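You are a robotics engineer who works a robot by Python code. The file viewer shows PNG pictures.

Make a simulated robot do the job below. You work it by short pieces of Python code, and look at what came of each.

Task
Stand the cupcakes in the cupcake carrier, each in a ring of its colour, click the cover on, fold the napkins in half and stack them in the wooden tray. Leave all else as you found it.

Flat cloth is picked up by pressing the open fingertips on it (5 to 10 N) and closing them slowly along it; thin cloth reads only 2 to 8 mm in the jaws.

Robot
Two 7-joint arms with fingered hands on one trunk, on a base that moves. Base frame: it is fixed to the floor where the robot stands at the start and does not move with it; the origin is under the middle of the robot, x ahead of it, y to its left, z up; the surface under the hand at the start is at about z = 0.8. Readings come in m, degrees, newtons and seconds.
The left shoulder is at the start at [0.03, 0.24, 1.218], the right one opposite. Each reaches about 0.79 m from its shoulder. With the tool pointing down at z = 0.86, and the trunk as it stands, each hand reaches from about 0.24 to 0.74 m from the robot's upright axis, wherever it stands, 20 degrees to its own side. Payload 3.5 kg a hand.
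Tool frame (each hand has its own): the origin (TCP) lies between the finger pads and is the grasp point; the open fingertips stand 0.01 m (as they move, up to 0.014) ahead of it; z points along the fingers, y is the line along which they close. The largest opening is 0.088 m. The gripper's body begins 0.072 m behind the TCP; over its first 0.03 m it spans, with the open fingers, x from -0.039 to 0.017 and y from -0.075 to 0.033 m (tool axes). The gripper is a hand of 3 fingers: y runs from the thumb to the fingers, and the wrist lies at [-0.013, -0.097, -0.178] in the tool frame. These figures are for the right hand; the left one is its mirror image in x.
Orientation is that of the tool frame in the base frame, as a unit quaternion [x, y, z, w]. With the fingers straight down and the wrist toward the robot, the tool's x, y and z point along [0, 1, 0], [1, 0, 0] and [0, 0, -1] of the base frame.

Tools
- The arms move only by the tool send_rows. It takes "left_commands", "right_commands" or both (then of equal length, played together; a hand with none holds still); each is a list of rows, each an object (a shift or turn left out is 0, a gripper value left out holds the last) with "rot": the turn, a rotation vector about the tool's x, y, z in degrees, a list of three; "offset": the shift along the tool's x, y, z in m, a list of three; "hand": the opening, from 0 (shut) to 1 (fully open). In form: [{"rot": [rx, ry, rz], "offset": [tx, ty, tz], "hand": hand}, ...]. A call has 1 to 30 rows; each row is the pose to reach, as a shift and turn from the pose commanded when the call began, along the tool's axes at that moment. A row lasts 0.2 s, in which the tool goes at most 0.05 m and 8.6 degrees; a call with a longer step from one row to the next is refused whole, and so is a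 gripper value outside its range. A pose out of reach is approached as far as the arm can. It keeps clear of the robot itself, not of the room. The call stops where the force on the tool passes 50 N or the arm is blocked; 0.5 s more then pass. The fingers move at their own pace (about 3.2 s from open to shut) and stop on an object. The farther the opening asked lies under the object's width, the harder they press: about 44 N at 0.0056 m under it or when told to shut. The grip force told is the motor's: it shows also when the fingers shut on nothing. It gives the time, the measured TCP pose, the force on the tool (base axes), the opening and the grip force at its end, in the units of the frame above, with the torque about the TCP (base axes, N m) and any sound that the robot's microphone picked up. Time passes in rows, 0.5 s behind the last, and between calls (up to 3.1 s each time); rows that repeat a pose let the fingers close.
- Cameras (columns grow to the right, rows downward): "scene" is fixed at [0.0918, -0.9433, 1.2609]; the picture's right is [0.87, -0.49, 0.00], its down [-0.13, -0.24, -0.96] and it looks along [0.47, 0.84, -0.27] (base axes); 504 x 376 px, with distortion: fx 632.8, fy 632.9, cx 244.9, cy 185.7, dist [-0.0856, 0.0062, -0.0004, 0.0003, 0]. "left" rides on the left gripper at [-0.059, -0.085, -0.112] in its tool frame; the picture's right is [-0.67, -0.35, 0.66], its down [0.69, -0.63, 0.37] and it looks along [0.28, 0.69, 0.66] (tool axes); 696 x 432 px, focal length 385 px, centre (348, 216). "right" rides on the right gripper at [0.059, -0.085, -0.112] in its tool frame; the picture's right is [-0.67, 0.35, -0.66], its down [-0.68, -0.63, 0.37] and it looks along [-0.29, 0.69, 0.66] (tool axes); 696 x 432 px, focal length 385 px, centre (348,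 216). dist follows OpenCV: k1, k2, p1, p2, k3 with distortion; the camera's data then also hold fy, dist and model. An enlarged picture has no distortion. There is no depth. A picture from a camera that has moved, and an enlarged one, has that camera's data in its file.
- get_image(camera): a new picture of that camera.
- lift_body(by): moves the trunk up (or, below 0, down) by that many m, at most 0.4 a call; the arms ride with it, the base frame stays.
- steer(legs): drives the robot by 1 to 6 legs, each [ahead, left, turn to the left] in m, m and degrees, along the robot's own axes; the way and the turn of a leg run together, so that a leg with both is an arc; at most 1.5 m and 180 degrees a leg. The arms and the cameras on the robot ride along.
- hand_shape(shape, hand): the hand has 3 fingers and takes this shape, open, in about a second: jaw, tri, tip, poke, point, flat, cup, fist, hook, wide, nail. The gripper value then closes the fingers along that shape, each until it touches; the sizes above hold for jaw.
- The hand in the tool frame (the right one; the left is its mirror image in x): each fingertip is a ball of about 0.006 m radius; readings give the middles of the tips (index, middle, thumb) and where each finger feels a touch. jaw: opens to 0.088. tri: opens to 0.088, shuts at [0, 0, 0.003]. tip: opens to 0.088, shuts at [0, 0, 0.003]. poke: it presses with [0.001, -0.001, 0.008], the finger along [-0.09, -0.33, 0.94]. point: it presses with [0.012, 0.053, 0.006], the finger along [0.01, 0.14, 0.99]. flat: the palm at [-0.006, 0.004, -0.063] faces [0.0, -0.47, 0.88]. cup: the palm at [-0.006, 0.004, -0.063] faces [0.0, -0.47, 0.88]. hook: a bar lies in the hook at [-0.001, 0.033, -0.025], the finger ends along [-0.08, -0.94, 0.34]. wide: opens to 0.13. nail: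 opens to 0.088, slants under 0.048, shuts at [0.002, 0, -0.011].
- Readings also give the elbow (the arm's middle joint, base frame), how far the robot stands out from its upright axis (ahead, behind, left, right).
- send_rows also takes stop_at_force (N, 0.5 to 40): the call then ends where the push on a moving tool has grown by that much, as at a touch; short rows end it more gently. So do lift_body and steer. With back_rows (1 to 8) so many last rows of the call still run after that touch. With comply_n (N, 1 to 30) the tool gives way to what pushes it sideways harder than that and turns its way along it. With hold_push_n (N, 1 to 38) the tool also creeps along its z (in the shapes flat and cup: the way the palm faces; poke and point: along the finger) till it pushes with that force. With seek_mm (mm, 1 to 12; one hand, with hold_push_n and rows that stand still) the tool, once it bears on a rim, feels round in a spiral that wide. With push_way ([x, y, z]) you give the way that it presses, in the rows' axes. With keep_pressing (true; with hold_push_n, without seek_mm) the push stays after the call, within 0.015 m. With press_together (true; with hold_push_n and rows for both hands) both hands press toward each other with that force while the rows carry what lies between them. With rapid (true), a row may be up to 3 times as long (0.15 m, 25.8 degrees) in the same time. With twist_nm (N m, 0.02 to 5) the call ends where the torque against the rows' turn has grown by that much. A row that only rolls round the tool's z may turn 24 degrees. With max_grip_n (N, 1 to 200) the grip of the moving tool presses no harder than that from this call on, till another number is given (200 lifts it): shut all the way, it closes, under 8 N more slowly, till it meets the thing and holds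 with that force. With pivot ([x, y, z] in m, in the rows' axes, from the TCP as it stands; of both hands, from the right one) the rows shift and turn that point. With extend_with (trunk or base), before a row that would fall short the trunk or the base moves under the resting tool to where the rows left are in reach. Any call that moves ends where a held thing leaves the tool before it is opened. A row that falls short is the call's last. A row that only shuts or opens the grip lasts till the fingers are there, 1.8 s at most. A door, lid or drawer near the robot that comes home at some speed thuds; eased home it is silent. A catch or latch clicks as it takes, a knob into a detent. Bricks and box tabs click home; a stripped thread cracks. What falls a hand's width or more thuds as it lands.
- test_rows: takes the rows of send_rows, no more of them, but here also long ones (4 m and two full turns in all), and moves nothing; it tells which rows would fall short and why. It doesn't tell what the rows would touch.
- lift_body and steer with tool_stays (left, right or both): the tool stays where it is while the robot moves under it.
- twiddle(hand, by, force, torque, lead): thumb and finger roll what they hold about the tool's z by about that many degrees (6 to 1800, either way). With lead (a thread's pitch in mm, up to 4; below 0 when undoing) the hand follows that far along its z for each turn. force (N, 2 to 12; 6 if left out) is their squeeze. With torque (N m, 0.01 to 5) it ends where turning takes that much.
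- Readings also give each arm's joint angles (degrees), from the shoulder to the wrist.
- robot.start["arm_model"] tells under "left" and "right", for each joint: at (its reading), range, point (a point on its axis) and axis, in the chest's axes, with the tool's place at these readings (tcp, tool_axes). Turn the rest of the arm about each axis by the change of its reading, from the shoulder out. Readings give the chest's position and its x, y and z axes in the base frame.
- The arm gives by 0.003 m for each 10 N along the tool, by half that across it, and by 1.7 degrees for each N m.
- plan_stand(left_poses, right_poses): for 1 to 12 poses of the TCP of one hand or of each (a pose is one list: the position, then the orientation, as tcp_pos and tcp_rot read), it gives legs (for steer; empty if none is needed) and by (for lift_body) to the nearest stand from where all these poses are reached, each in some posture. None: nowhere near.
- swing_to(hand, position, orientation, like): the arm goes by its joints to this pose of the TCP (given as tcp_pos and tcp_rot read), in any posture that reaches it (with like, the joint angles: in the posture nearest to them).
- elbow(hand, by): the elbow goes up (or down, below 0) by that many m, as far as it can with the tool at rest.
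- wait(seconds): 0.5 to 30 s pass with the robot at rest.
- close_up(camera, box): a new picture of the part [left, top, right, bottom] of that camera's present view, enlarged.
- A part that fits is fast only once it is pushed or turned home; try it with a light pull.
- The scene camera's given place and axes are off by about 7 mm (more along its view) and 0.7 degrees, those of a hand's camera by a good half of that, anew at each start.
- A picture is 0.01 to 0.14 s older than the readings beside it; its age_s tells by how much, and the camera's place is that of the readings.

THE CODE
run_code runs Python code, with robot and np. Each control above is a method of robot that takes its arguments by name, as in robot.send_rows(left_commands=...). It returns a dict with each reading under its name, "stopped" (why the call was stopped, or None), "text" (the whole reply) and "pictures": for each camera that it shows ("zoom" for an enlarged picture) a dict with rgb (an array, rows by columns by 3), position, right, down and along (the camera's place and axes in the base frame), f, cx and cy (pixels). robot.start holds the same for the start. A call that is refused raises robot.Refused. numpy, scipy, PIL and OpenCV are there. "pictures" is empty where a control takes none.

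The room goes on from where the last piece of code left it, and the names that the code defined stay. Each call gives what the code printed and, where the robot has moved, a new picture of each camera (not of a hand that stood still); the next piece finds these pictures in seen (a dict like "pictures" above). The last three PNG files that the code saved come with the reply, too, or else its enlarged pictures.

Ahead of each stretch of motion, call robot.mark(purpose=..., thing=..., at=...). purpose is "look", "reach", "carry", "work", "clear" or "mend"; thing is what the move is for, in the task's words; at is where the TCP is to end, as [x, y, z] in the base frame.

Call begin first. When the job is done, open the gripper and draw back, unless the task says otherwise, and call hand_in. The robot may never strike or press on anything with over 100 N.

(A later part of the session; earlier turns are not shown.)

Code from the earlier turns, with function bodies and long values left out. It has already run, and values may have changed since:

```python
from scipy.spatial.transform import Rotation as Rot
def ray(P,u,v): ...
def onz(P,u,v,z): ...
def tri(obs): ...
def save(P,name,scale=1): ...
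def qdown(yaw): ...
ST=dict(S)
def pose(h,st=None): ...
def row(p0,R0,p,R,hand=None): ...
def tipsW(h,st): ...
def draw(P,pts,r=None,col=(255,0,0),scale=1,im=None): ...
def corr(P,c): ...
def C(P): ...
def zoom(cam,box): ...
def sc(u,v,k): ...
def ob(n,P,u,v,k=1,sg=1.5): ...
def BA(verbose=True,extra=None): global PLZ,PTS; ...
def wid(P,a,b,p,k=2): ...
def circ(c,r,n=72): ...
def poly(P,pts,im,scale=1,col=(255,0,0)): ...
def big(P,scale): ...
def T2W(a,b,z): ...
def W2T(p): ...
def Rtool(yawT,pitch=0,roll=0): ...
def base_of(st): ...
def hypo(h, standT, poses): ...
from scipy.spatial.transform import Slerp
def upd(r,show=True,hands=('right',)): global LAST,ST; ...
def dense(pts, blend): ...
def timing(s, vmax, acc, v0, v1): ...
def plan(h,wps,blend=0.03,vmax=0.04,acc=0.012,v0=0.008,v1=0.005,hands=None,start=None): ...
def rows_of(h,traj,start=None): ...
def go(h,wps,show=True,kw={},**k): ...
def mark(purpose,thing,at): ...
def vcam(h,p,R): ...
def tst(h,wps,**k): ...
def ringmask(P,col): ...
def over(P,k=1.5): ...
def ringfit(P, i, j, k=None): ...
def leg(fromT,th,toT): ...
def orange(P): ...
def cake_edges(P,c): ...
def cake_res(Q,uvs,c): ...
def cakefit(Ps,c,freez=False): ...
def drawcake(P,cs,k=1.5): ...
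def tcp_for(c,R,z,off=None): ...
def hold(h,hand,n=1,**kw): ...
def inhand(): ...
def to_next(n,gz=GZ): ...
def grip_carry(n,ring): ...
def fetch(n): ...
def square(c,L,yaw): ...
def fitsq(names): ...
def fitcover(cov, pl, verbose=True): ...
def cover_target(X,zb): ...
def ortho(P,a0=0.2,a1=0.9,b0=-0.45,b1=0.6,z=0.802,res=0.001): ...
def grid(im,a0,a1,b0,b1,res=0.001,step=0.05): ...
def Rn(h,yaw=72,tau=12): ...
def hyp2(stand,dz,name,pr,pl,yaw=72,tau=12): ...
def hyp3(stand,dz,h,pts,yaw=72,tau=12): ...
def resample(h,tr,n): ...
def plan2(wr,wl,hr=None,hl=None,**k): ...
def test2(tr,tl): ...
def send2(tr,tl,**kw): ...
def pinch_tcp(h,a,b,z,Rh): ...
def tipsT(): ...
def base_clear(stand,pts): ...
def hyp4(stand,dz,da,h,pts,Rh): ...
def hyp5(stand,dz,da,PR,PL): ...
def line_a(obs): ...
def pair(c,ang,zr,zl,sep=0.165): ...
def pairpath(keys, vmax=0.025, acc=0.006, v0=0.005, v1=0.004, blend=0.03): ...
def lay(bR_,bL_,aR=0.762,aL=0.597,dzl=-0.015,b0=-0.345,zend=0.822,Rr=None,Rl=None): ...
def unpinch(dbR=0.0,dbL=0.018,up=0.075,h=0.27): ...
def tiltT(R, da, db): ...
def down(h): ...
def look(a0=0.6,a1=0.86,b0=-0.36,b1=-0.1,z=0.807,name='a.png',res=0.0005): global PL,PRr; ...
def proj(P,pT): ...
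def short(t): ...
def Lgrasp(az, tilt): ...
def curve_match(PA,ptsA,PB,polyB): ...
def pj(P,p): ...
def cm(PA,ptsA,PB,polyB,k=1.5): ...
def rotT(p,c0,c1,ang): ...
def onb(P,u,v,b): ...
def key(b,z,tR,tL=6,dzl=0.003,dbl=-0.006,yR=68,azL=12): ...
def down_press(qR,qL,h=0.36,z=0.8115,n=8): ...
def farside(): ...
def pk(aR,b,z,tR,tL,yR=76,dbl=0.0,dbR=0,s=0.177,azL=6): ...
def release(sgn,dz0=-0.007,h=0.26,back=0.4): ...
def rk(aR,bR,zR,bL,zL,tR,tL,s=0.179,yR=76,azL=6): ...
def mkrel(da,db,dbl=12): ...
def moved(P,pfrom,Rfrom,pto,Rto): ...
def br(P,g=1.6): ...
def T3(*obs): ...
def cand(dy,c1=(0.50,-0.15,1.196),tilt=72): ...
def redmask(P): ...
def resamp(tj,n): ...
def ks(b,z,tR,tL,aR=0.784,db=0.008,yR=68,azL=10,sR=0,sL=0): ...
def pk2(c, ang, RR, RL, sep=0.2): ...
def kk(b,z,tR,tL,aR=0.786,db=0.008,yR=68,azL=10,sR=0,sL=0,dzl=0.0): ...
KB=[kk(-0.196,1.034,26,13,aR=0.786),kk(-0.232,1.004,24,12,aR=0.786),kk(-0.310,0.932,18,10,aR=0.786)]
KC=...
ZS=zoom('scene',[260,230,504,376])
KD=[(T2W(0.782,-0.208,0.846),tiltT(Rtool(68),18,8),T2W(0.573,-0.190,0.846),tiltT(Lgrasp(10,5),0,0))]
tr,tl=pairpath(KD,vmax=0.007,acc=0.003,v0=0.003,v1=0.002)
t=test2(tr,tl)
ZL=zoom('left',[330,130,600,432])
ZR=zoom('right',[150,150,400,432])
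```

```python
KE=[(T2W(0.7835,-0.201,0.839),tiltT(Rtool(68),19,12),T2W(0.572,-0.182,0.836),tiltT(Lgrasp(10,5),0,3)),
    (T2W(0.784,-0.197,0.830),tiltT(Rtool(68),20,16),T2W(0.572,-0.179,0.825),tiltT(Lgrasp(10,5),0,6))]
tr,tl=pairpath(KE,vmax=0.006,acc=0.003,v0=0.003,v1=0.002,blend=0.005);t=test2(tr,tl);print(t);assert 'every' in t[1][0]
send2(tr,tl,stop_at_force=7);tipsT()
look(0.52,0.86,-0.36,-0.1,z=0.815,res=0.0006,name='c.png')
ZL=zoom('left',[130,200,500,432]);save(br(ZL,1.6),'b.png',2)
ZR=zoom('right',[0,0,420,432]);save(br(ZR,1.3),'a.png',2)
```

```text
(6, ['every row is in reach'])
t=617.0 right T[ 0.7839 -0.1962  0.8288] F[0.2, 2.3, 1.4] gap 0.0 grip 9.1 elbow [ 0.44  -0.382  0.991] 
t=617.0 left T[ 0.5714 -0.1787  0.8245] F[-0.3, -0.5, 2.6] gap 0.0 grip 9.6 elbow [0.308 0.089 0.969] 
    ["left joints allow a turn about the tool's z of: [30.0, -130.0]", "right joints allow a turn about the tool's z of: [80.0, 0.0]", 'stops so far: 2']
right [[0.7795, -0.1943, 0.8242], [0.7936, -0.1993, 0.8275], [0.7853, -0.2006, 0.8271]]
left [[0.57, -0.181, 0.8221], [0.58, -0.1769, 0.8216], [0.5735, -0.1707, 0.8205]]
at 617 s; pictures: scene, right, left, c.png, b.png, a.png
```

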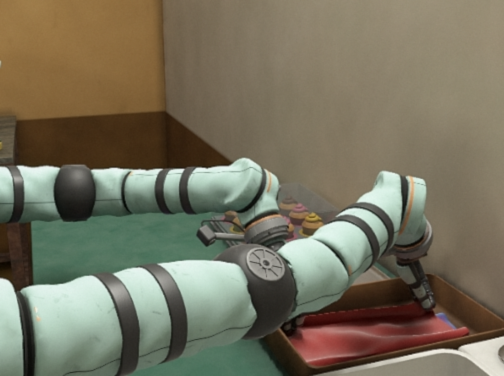

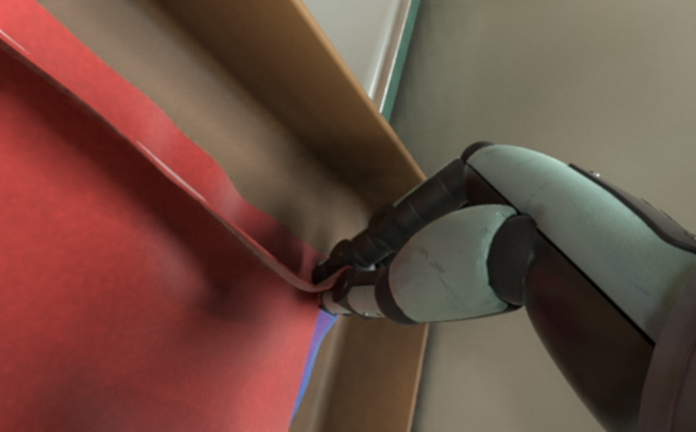

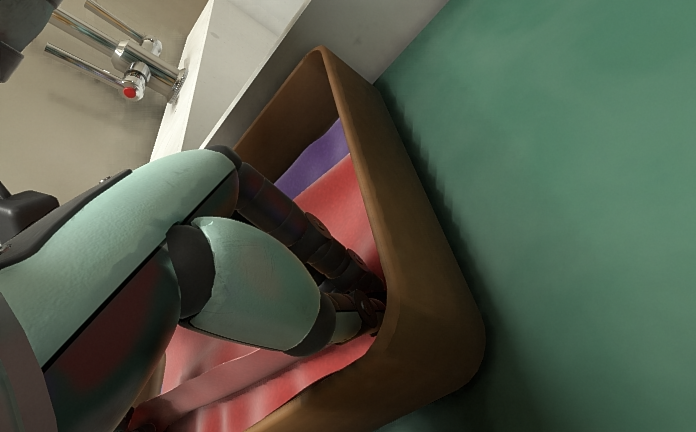

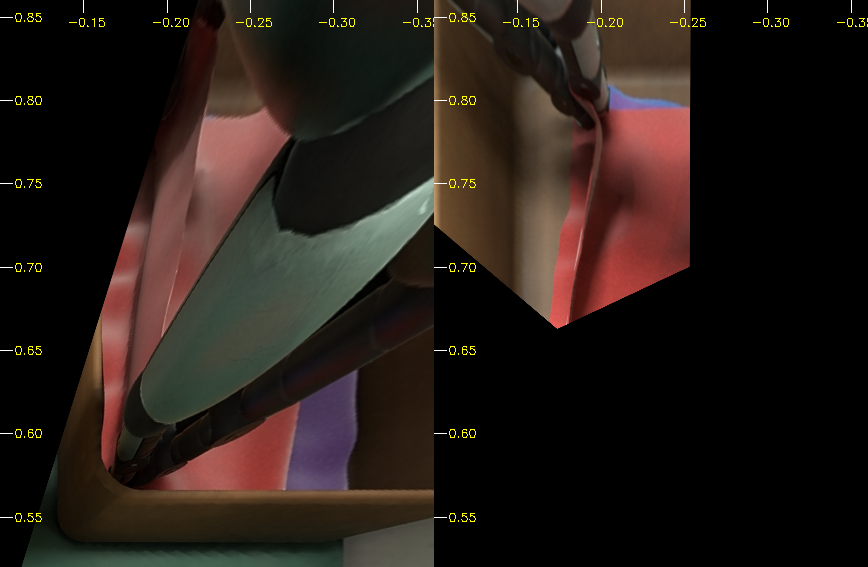

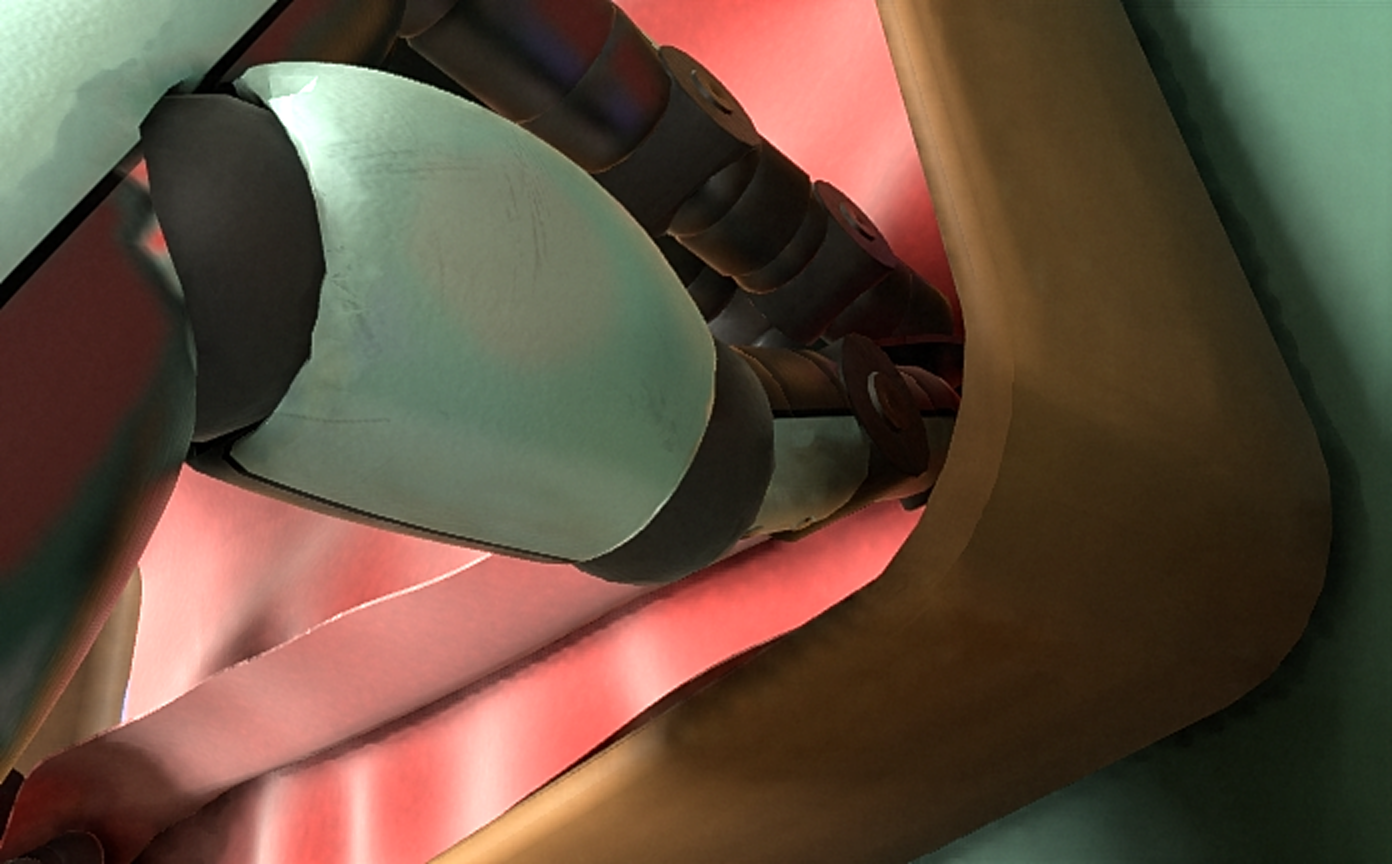

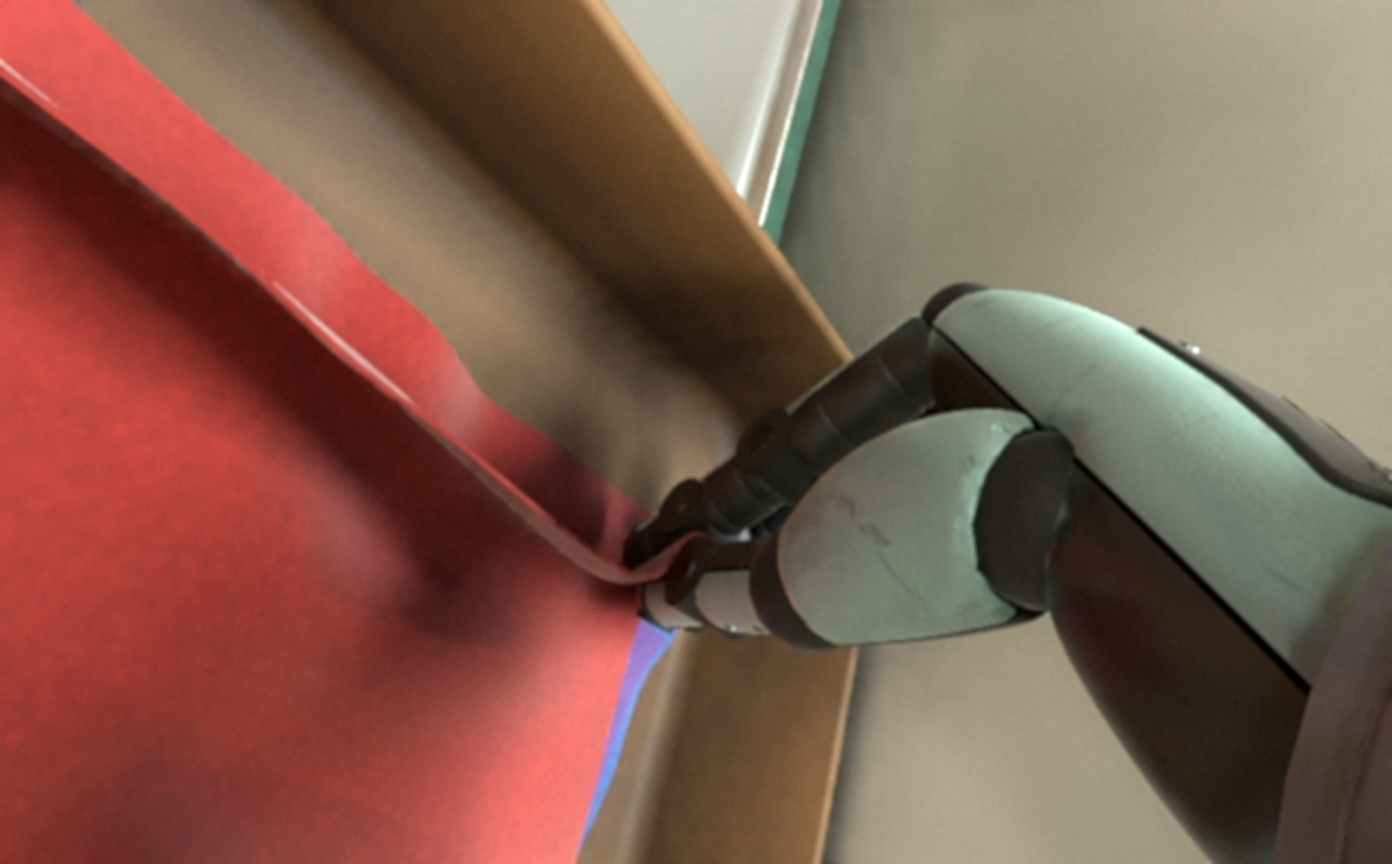

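```python
pR,RR_=pose('right');pL,RL_=pose('left')
SR=Slerp([0,1],Rot.concatenate([RR_,tiltT(Rtool(68),19,3)]));SL=Slerp([0,1],Rot.concatenate([RL_,Lgrasp(10,5)]))
tr=[];tl=[]
for s,dR,dL,dz in[(0.3,0.001,-0.002,0),(0.6,0.004,-0.004,0),(0.85,0.008,-0.004,0.0005),(1,0.012,-0.003,0.002),(1,0.016,-0.001,0.005),(1,0.018,0.001,0.011),(1,0.018,0.002,0.02),(1,0.016,0.002,0.033),(1,0.012,0.001,0.05),(1,0.008,0,0.066),(1,0.004,0,0.078),(1,0.002,0,0.084)]:
    k_=max(0,dz-0.015)
    tr.append((pR+T2W(-0.6*k_,dR,dz),SR(s),0.2));tl.append((pL+T2W(0.2*k_,dL,dz),SL(s),0.16))
t=test2(tr,tl);print(t);assert 'every' in t[1][0]
mark('clear','red napkin',tr[-1][0])
send2(tr,tl)
look(0.52,0.86,-0.36,-0.1,z=0.815,res=0.0006,name='c.png')
ZL=zoom('left',[200,150,600,432]);save(br(ZL,1.4),'b.png',2)
ZS=zoom('scene',[260,250,504,376]);save(ZS,'a.png',2)
```

```text
(12, ['every row is in reach'])
t=620.4 right T[ 0.7418 -0.1943  0.9132] F[-2.7, 0.0, -0.4] gap 0.018 grip 0.0 elbow [ 0.451 -0.46   0.986] 
t=620.4 left T[ 0.5853 -0.1785  0.9091] F[-0.6, -0.3, 1.9] gap 0.0148 grip 0.0 elbow [0.32  0.064 1.033] 
    ["left joints allow a turn about the tool's z of: [20.0, -130.0]", "right joints allow a turn about the tool's z of: [60.0, -30.0]", 'stops so far: 2']
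at 620 s; pictures: scene, right, left, c.png, b.png, a.png
```

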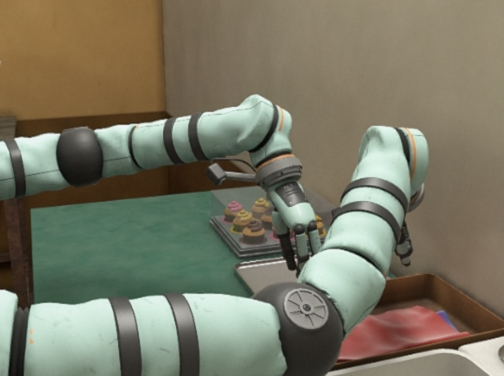

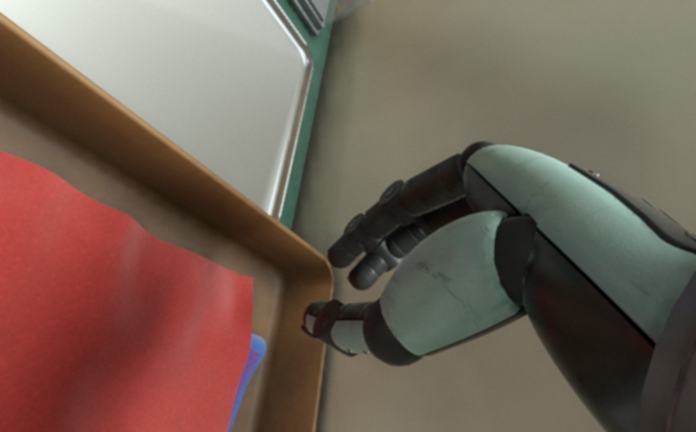

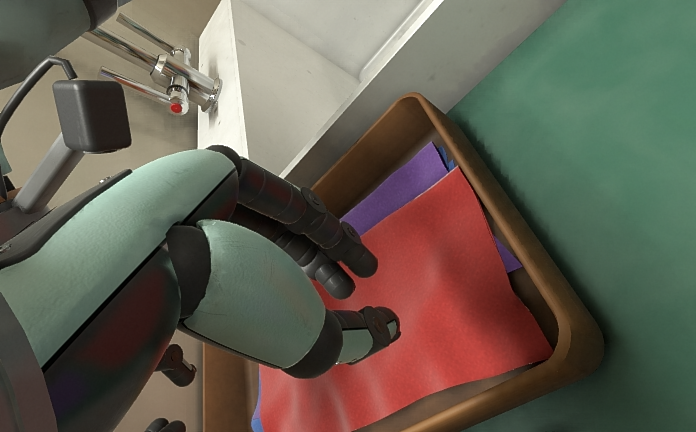

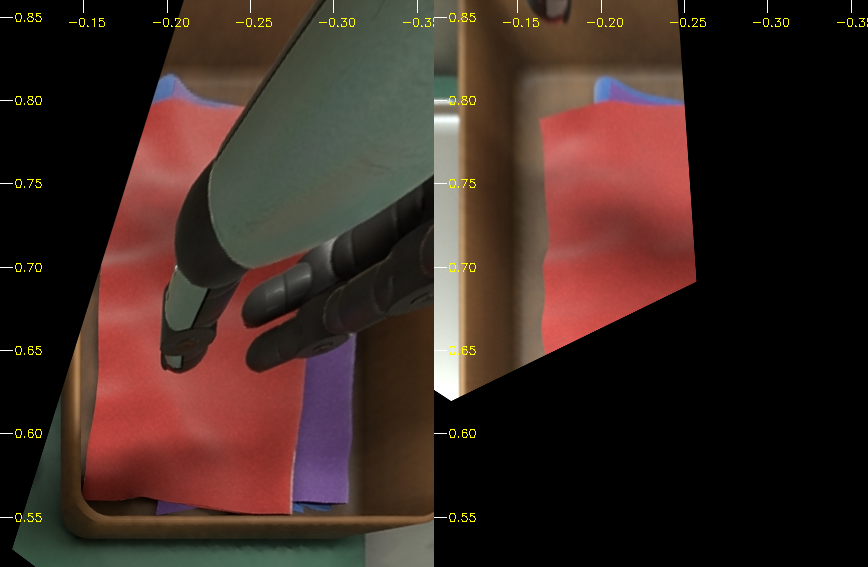

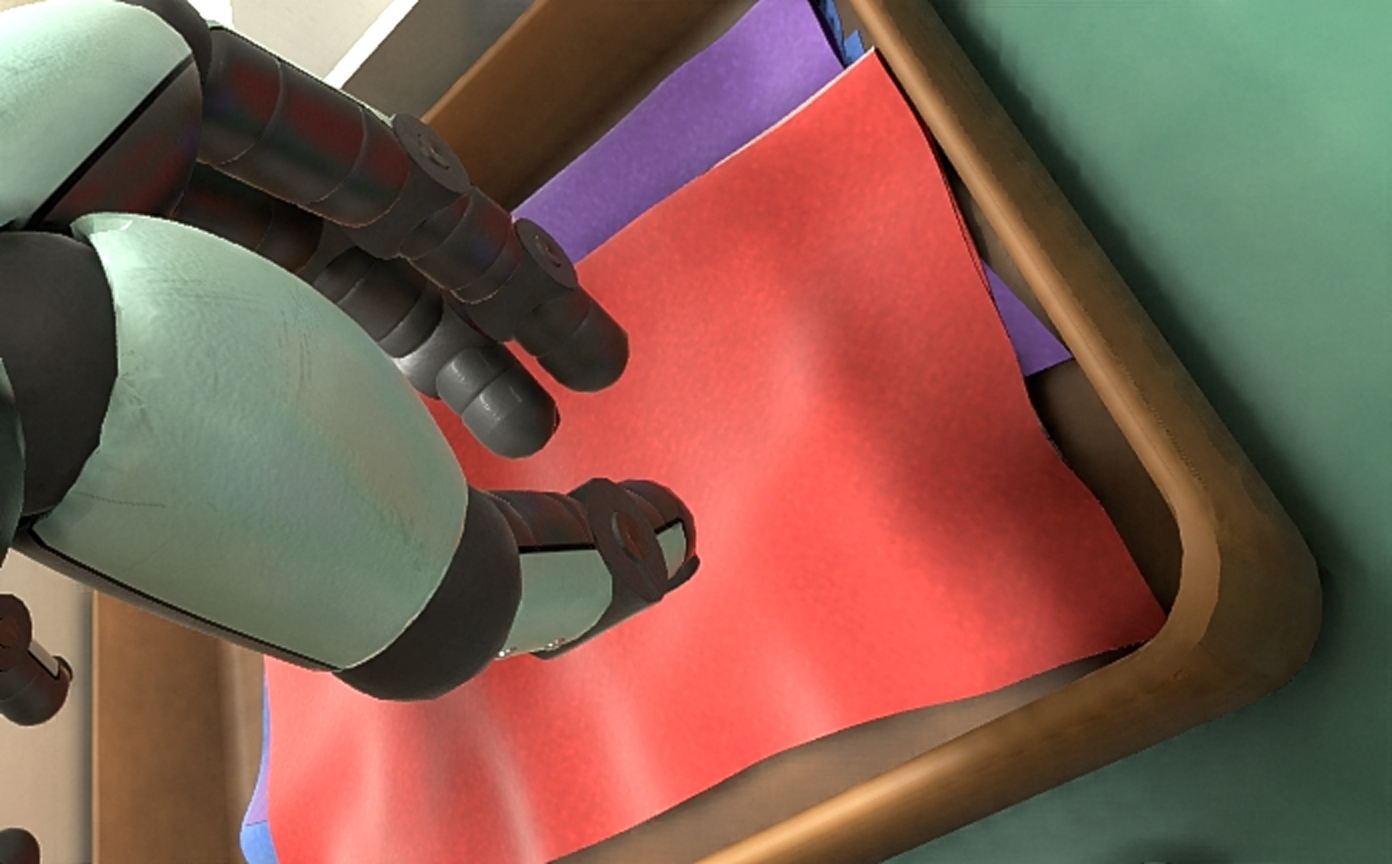

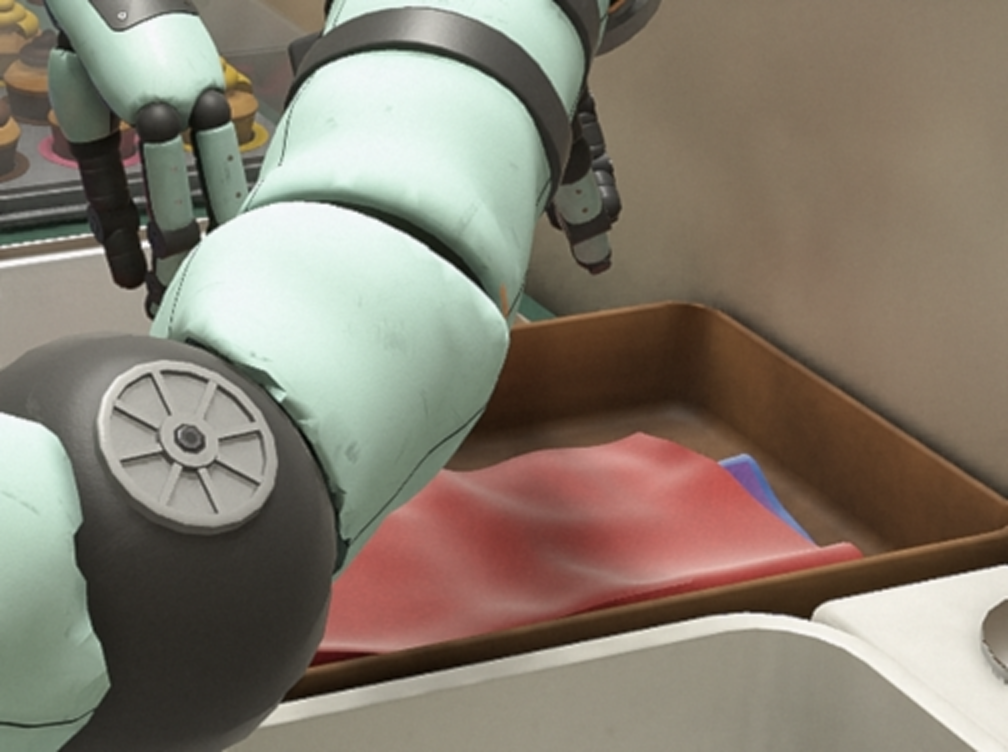

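```python
ZS=zoom('scene',[390,285,490,360]);save(br(ZS,1.2),'a.png',2)
ZR=zoom('right',[130,220,330,432]);save(br(ZR,1.3),'b.png',2)
ZL=zoom('left',[470,260,600,400]);save(br(ZL,1.8),'c.png',1.5)
```

```text
at 620 s; pictures: a.png, b.png, c.png
```

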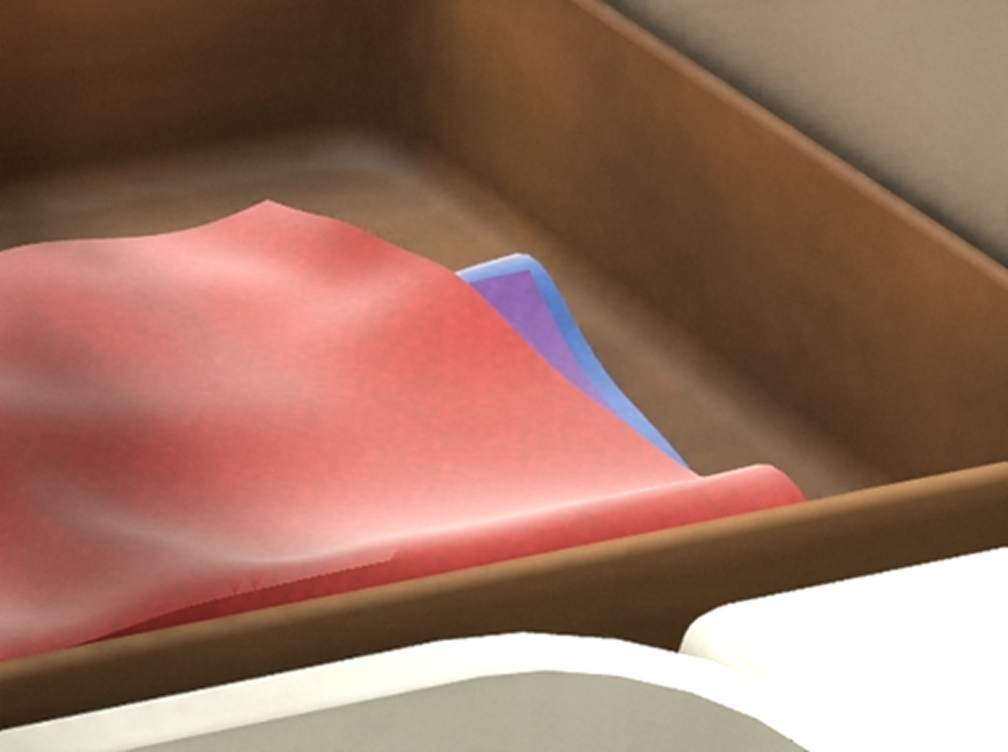

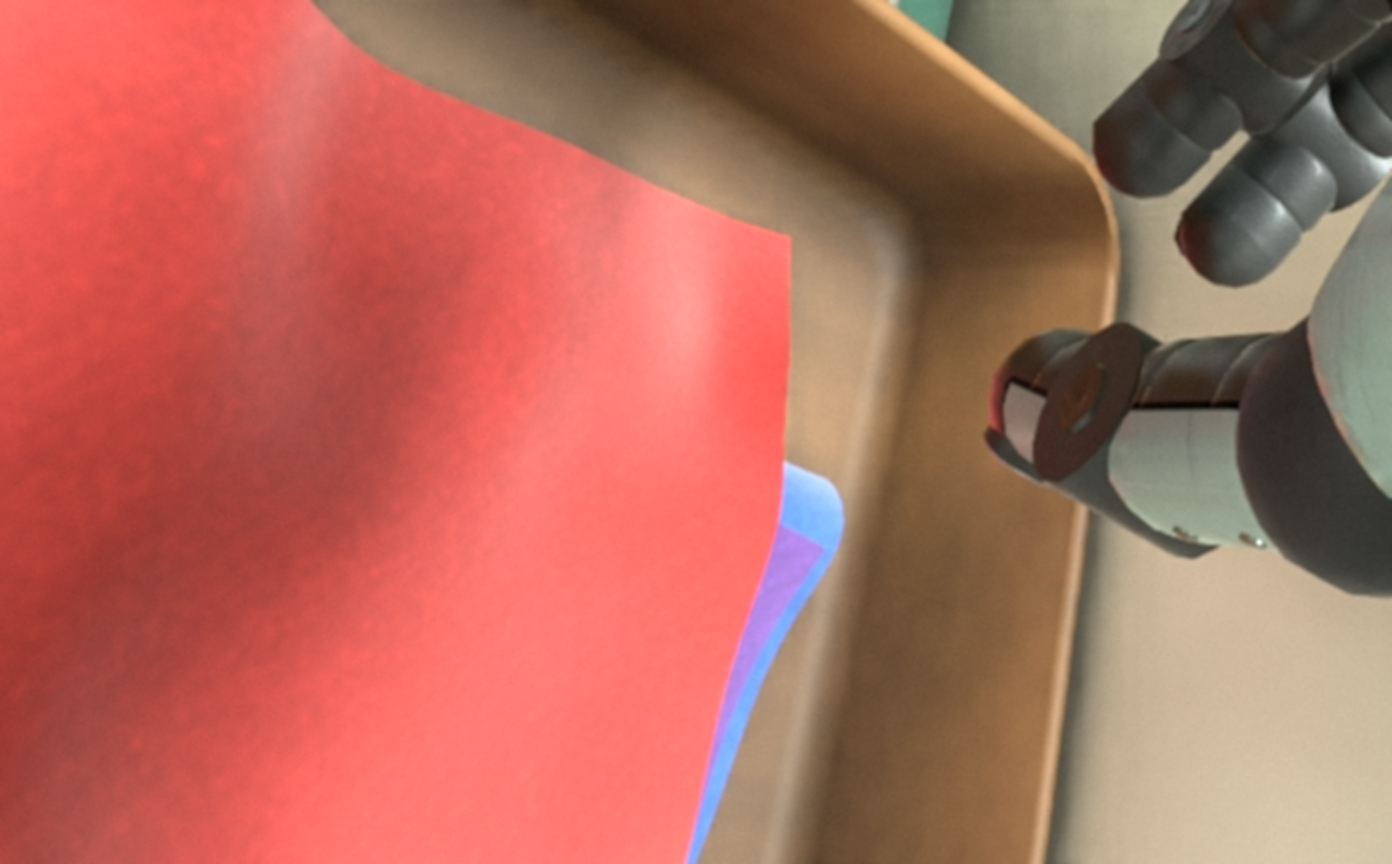

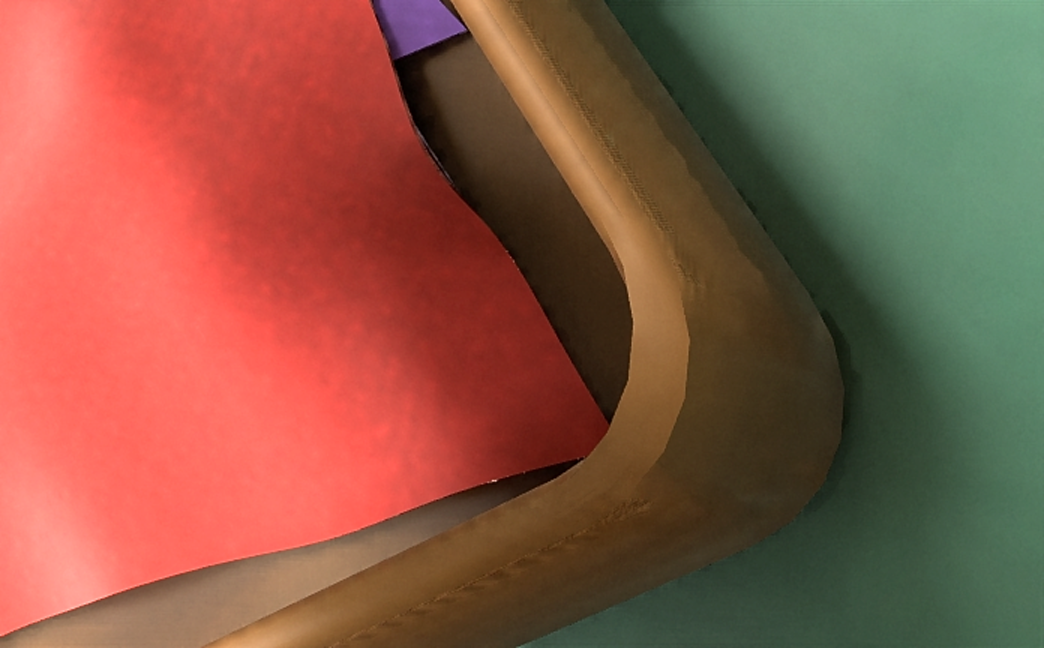

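```python
print('far top corner',T3((C(ZS),*sc(268,200,2)),(C(ZR),*sc(790,237,2))))
print('purple far corner',T3((C(ZS),*sc(528,271,2)),(C(ZR),*sc(822,547,2))))
mark('clear','napkins',T2W(0.45,-0.40,1.12))
upd(robot.lift_body(by=0.15),True,('right','left'));print(ST['trunk travel left (down, up)'])
look(0.52,0.86,-0.36,-0.1,z=0.818,res=0.0006,name='c.png')
save(zoom('scene',[250,250,504,376]),'a.png',2)
```

```text
far top corner ([0.7963, -0.1596, 0.8075], [0.0004, 0.0004])
purple far corner ([0.8107, -0.2061, 0.8157], [0.0005, 0.0005])
t=622.8 right T[ 0.7364 -0.1963  1.0971] F[-1.8, 2.0, 1.7] gap 0.018 grip 0.0 elbow [ 0.372 -0.382  1.225] 
t=622.8 left T[ 0.5805 -0.1802  1.0864] F[-0.7, -0.7, 1.8] gap 0.0148 grip 0.1 elbow [ 0.266 -0.05   1.227] 
    ['stops so far: 2']
[-0.256, 0.198]
at 623 s; pictures: scene, right, left, c.png, a.png
```

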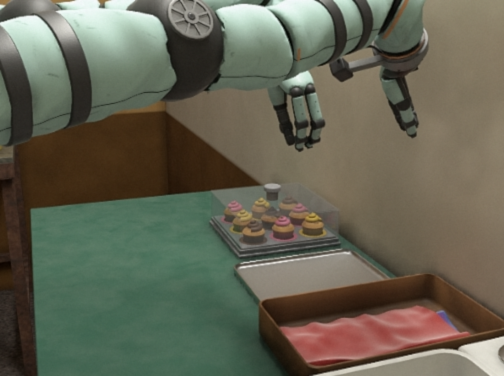

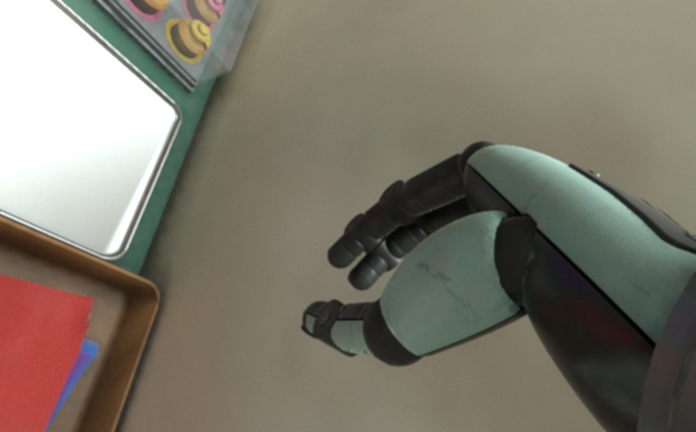

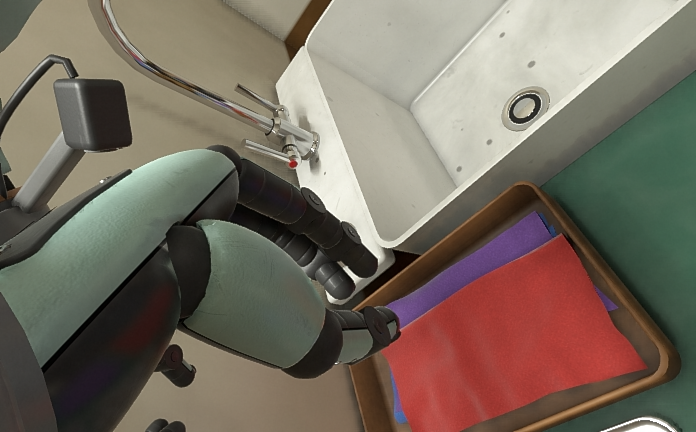

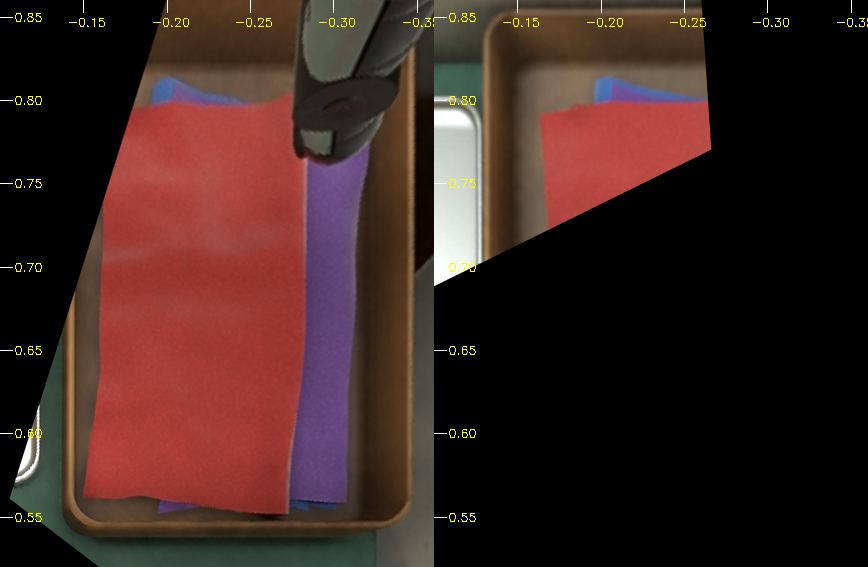

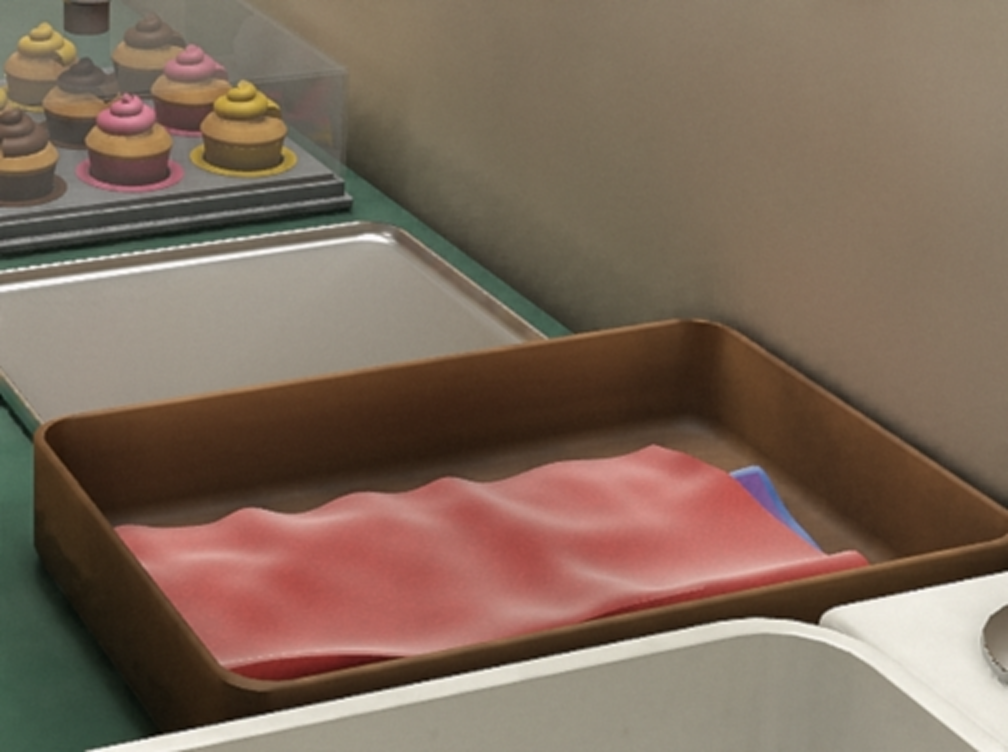

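```python
tr,tl=plan2([(T2W(0.50,-0.31,1.10),tiltT(Rtool(55),8,0))],[(T2W(0.42,-0.06,1.09),Lgrasp(25,3))],hr=[1.0],hl=[1.0],vmax=0.03,acc=0.006)
t=test2(tr,tl);print(t);assert 'every' in t[1][0]
mark('clear','napkins',tr[-1][0])
send2(tr,tl)
save(zoom('scene',[195,165,355,275]),'a.png',2)
save(zoom('scene',[250,250,504,376]),'b.png',2)
```

```text
(13, ['every row is in reach'])
t=625.9 right T[ 0.4957 -0.3098  1.1013] F[-1.2, 1.6, 0.5] gap 0.0812 grip 0.1 elbow [ 0.346 -0.596  1.08 ] 
t=625.9 left T[ 0.4159 -0.0603  1.0919] F[0.1, -1.1, 0.3] gap 0.0824 grip 0.0 elbow [0.173 0.184 1.136] 
    ["left joints allow a turn about the tool's z of: [50.0, -160.0]", "right joints allow a turn about the tool's z of: [80.0, -90.0]", 'stops so far: 2']
at 626 s; pictures: scene, right, left, a.png, b.png
```

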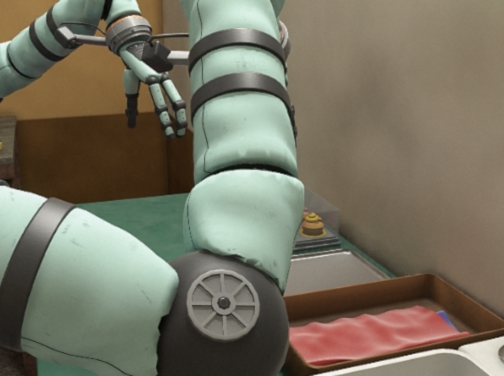

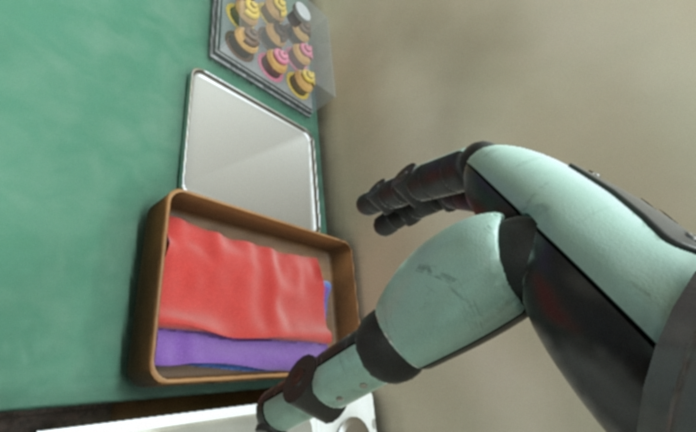

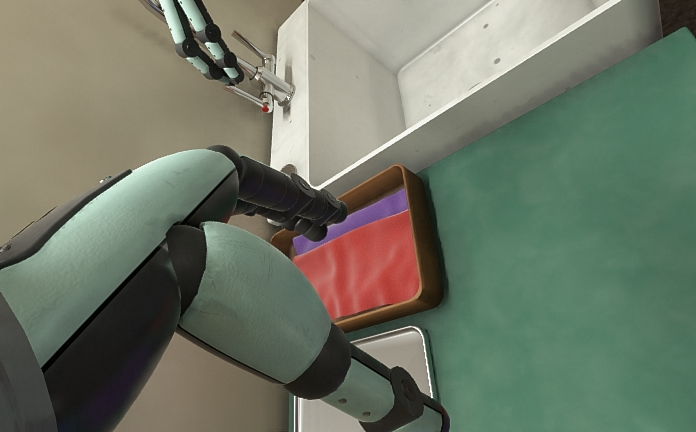

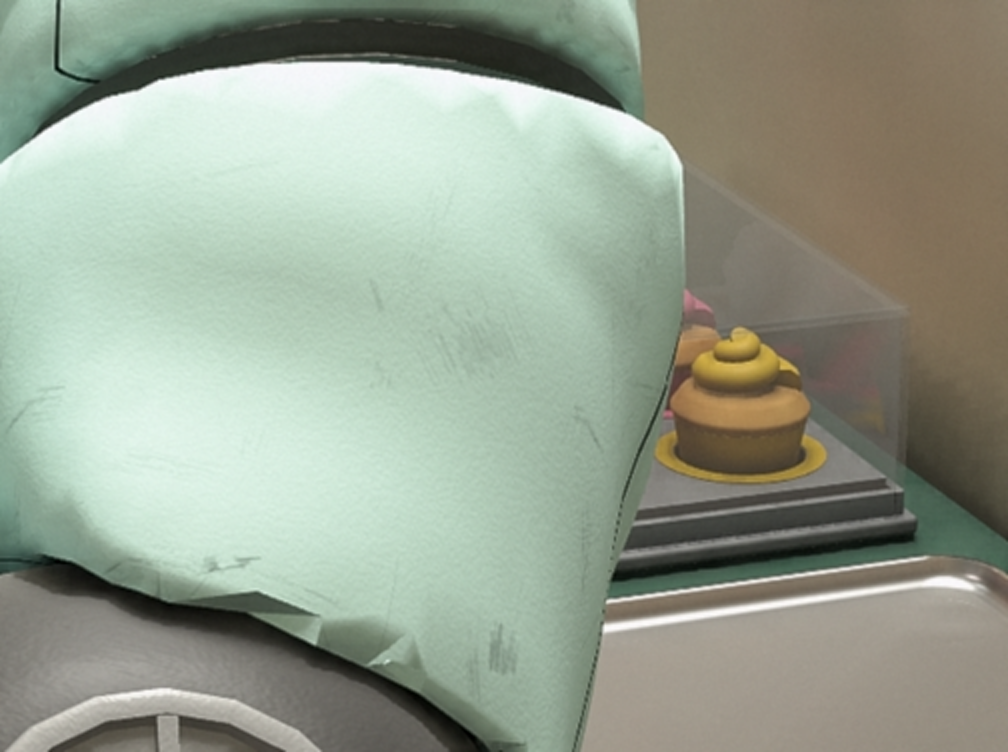

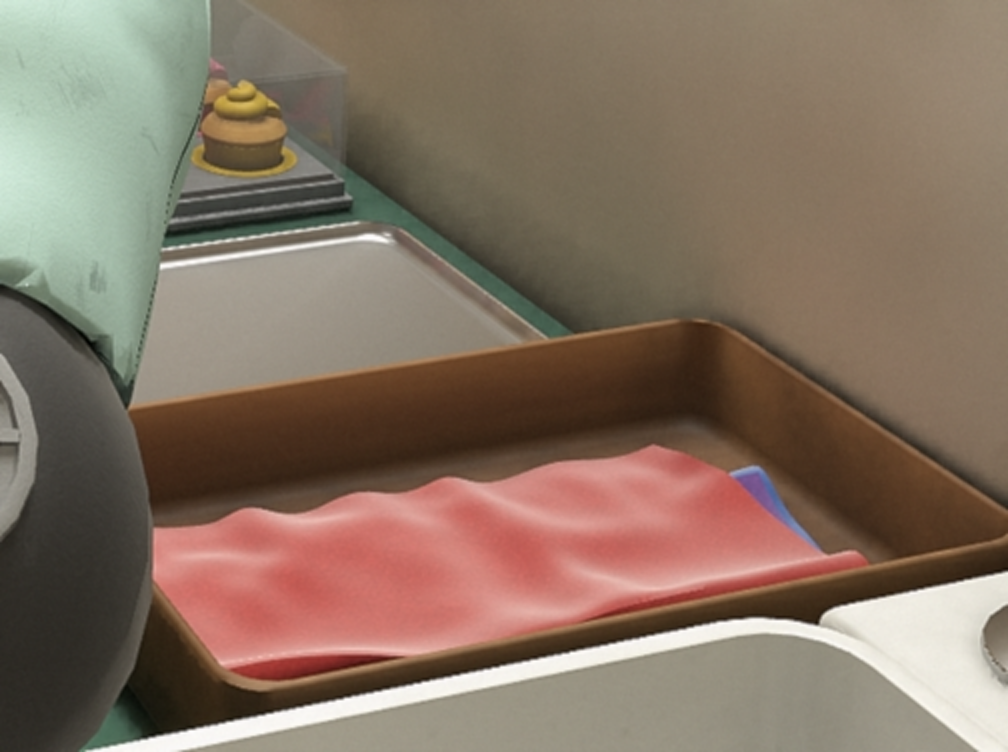

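Request:
hand_in()

```text
Handed in.
```

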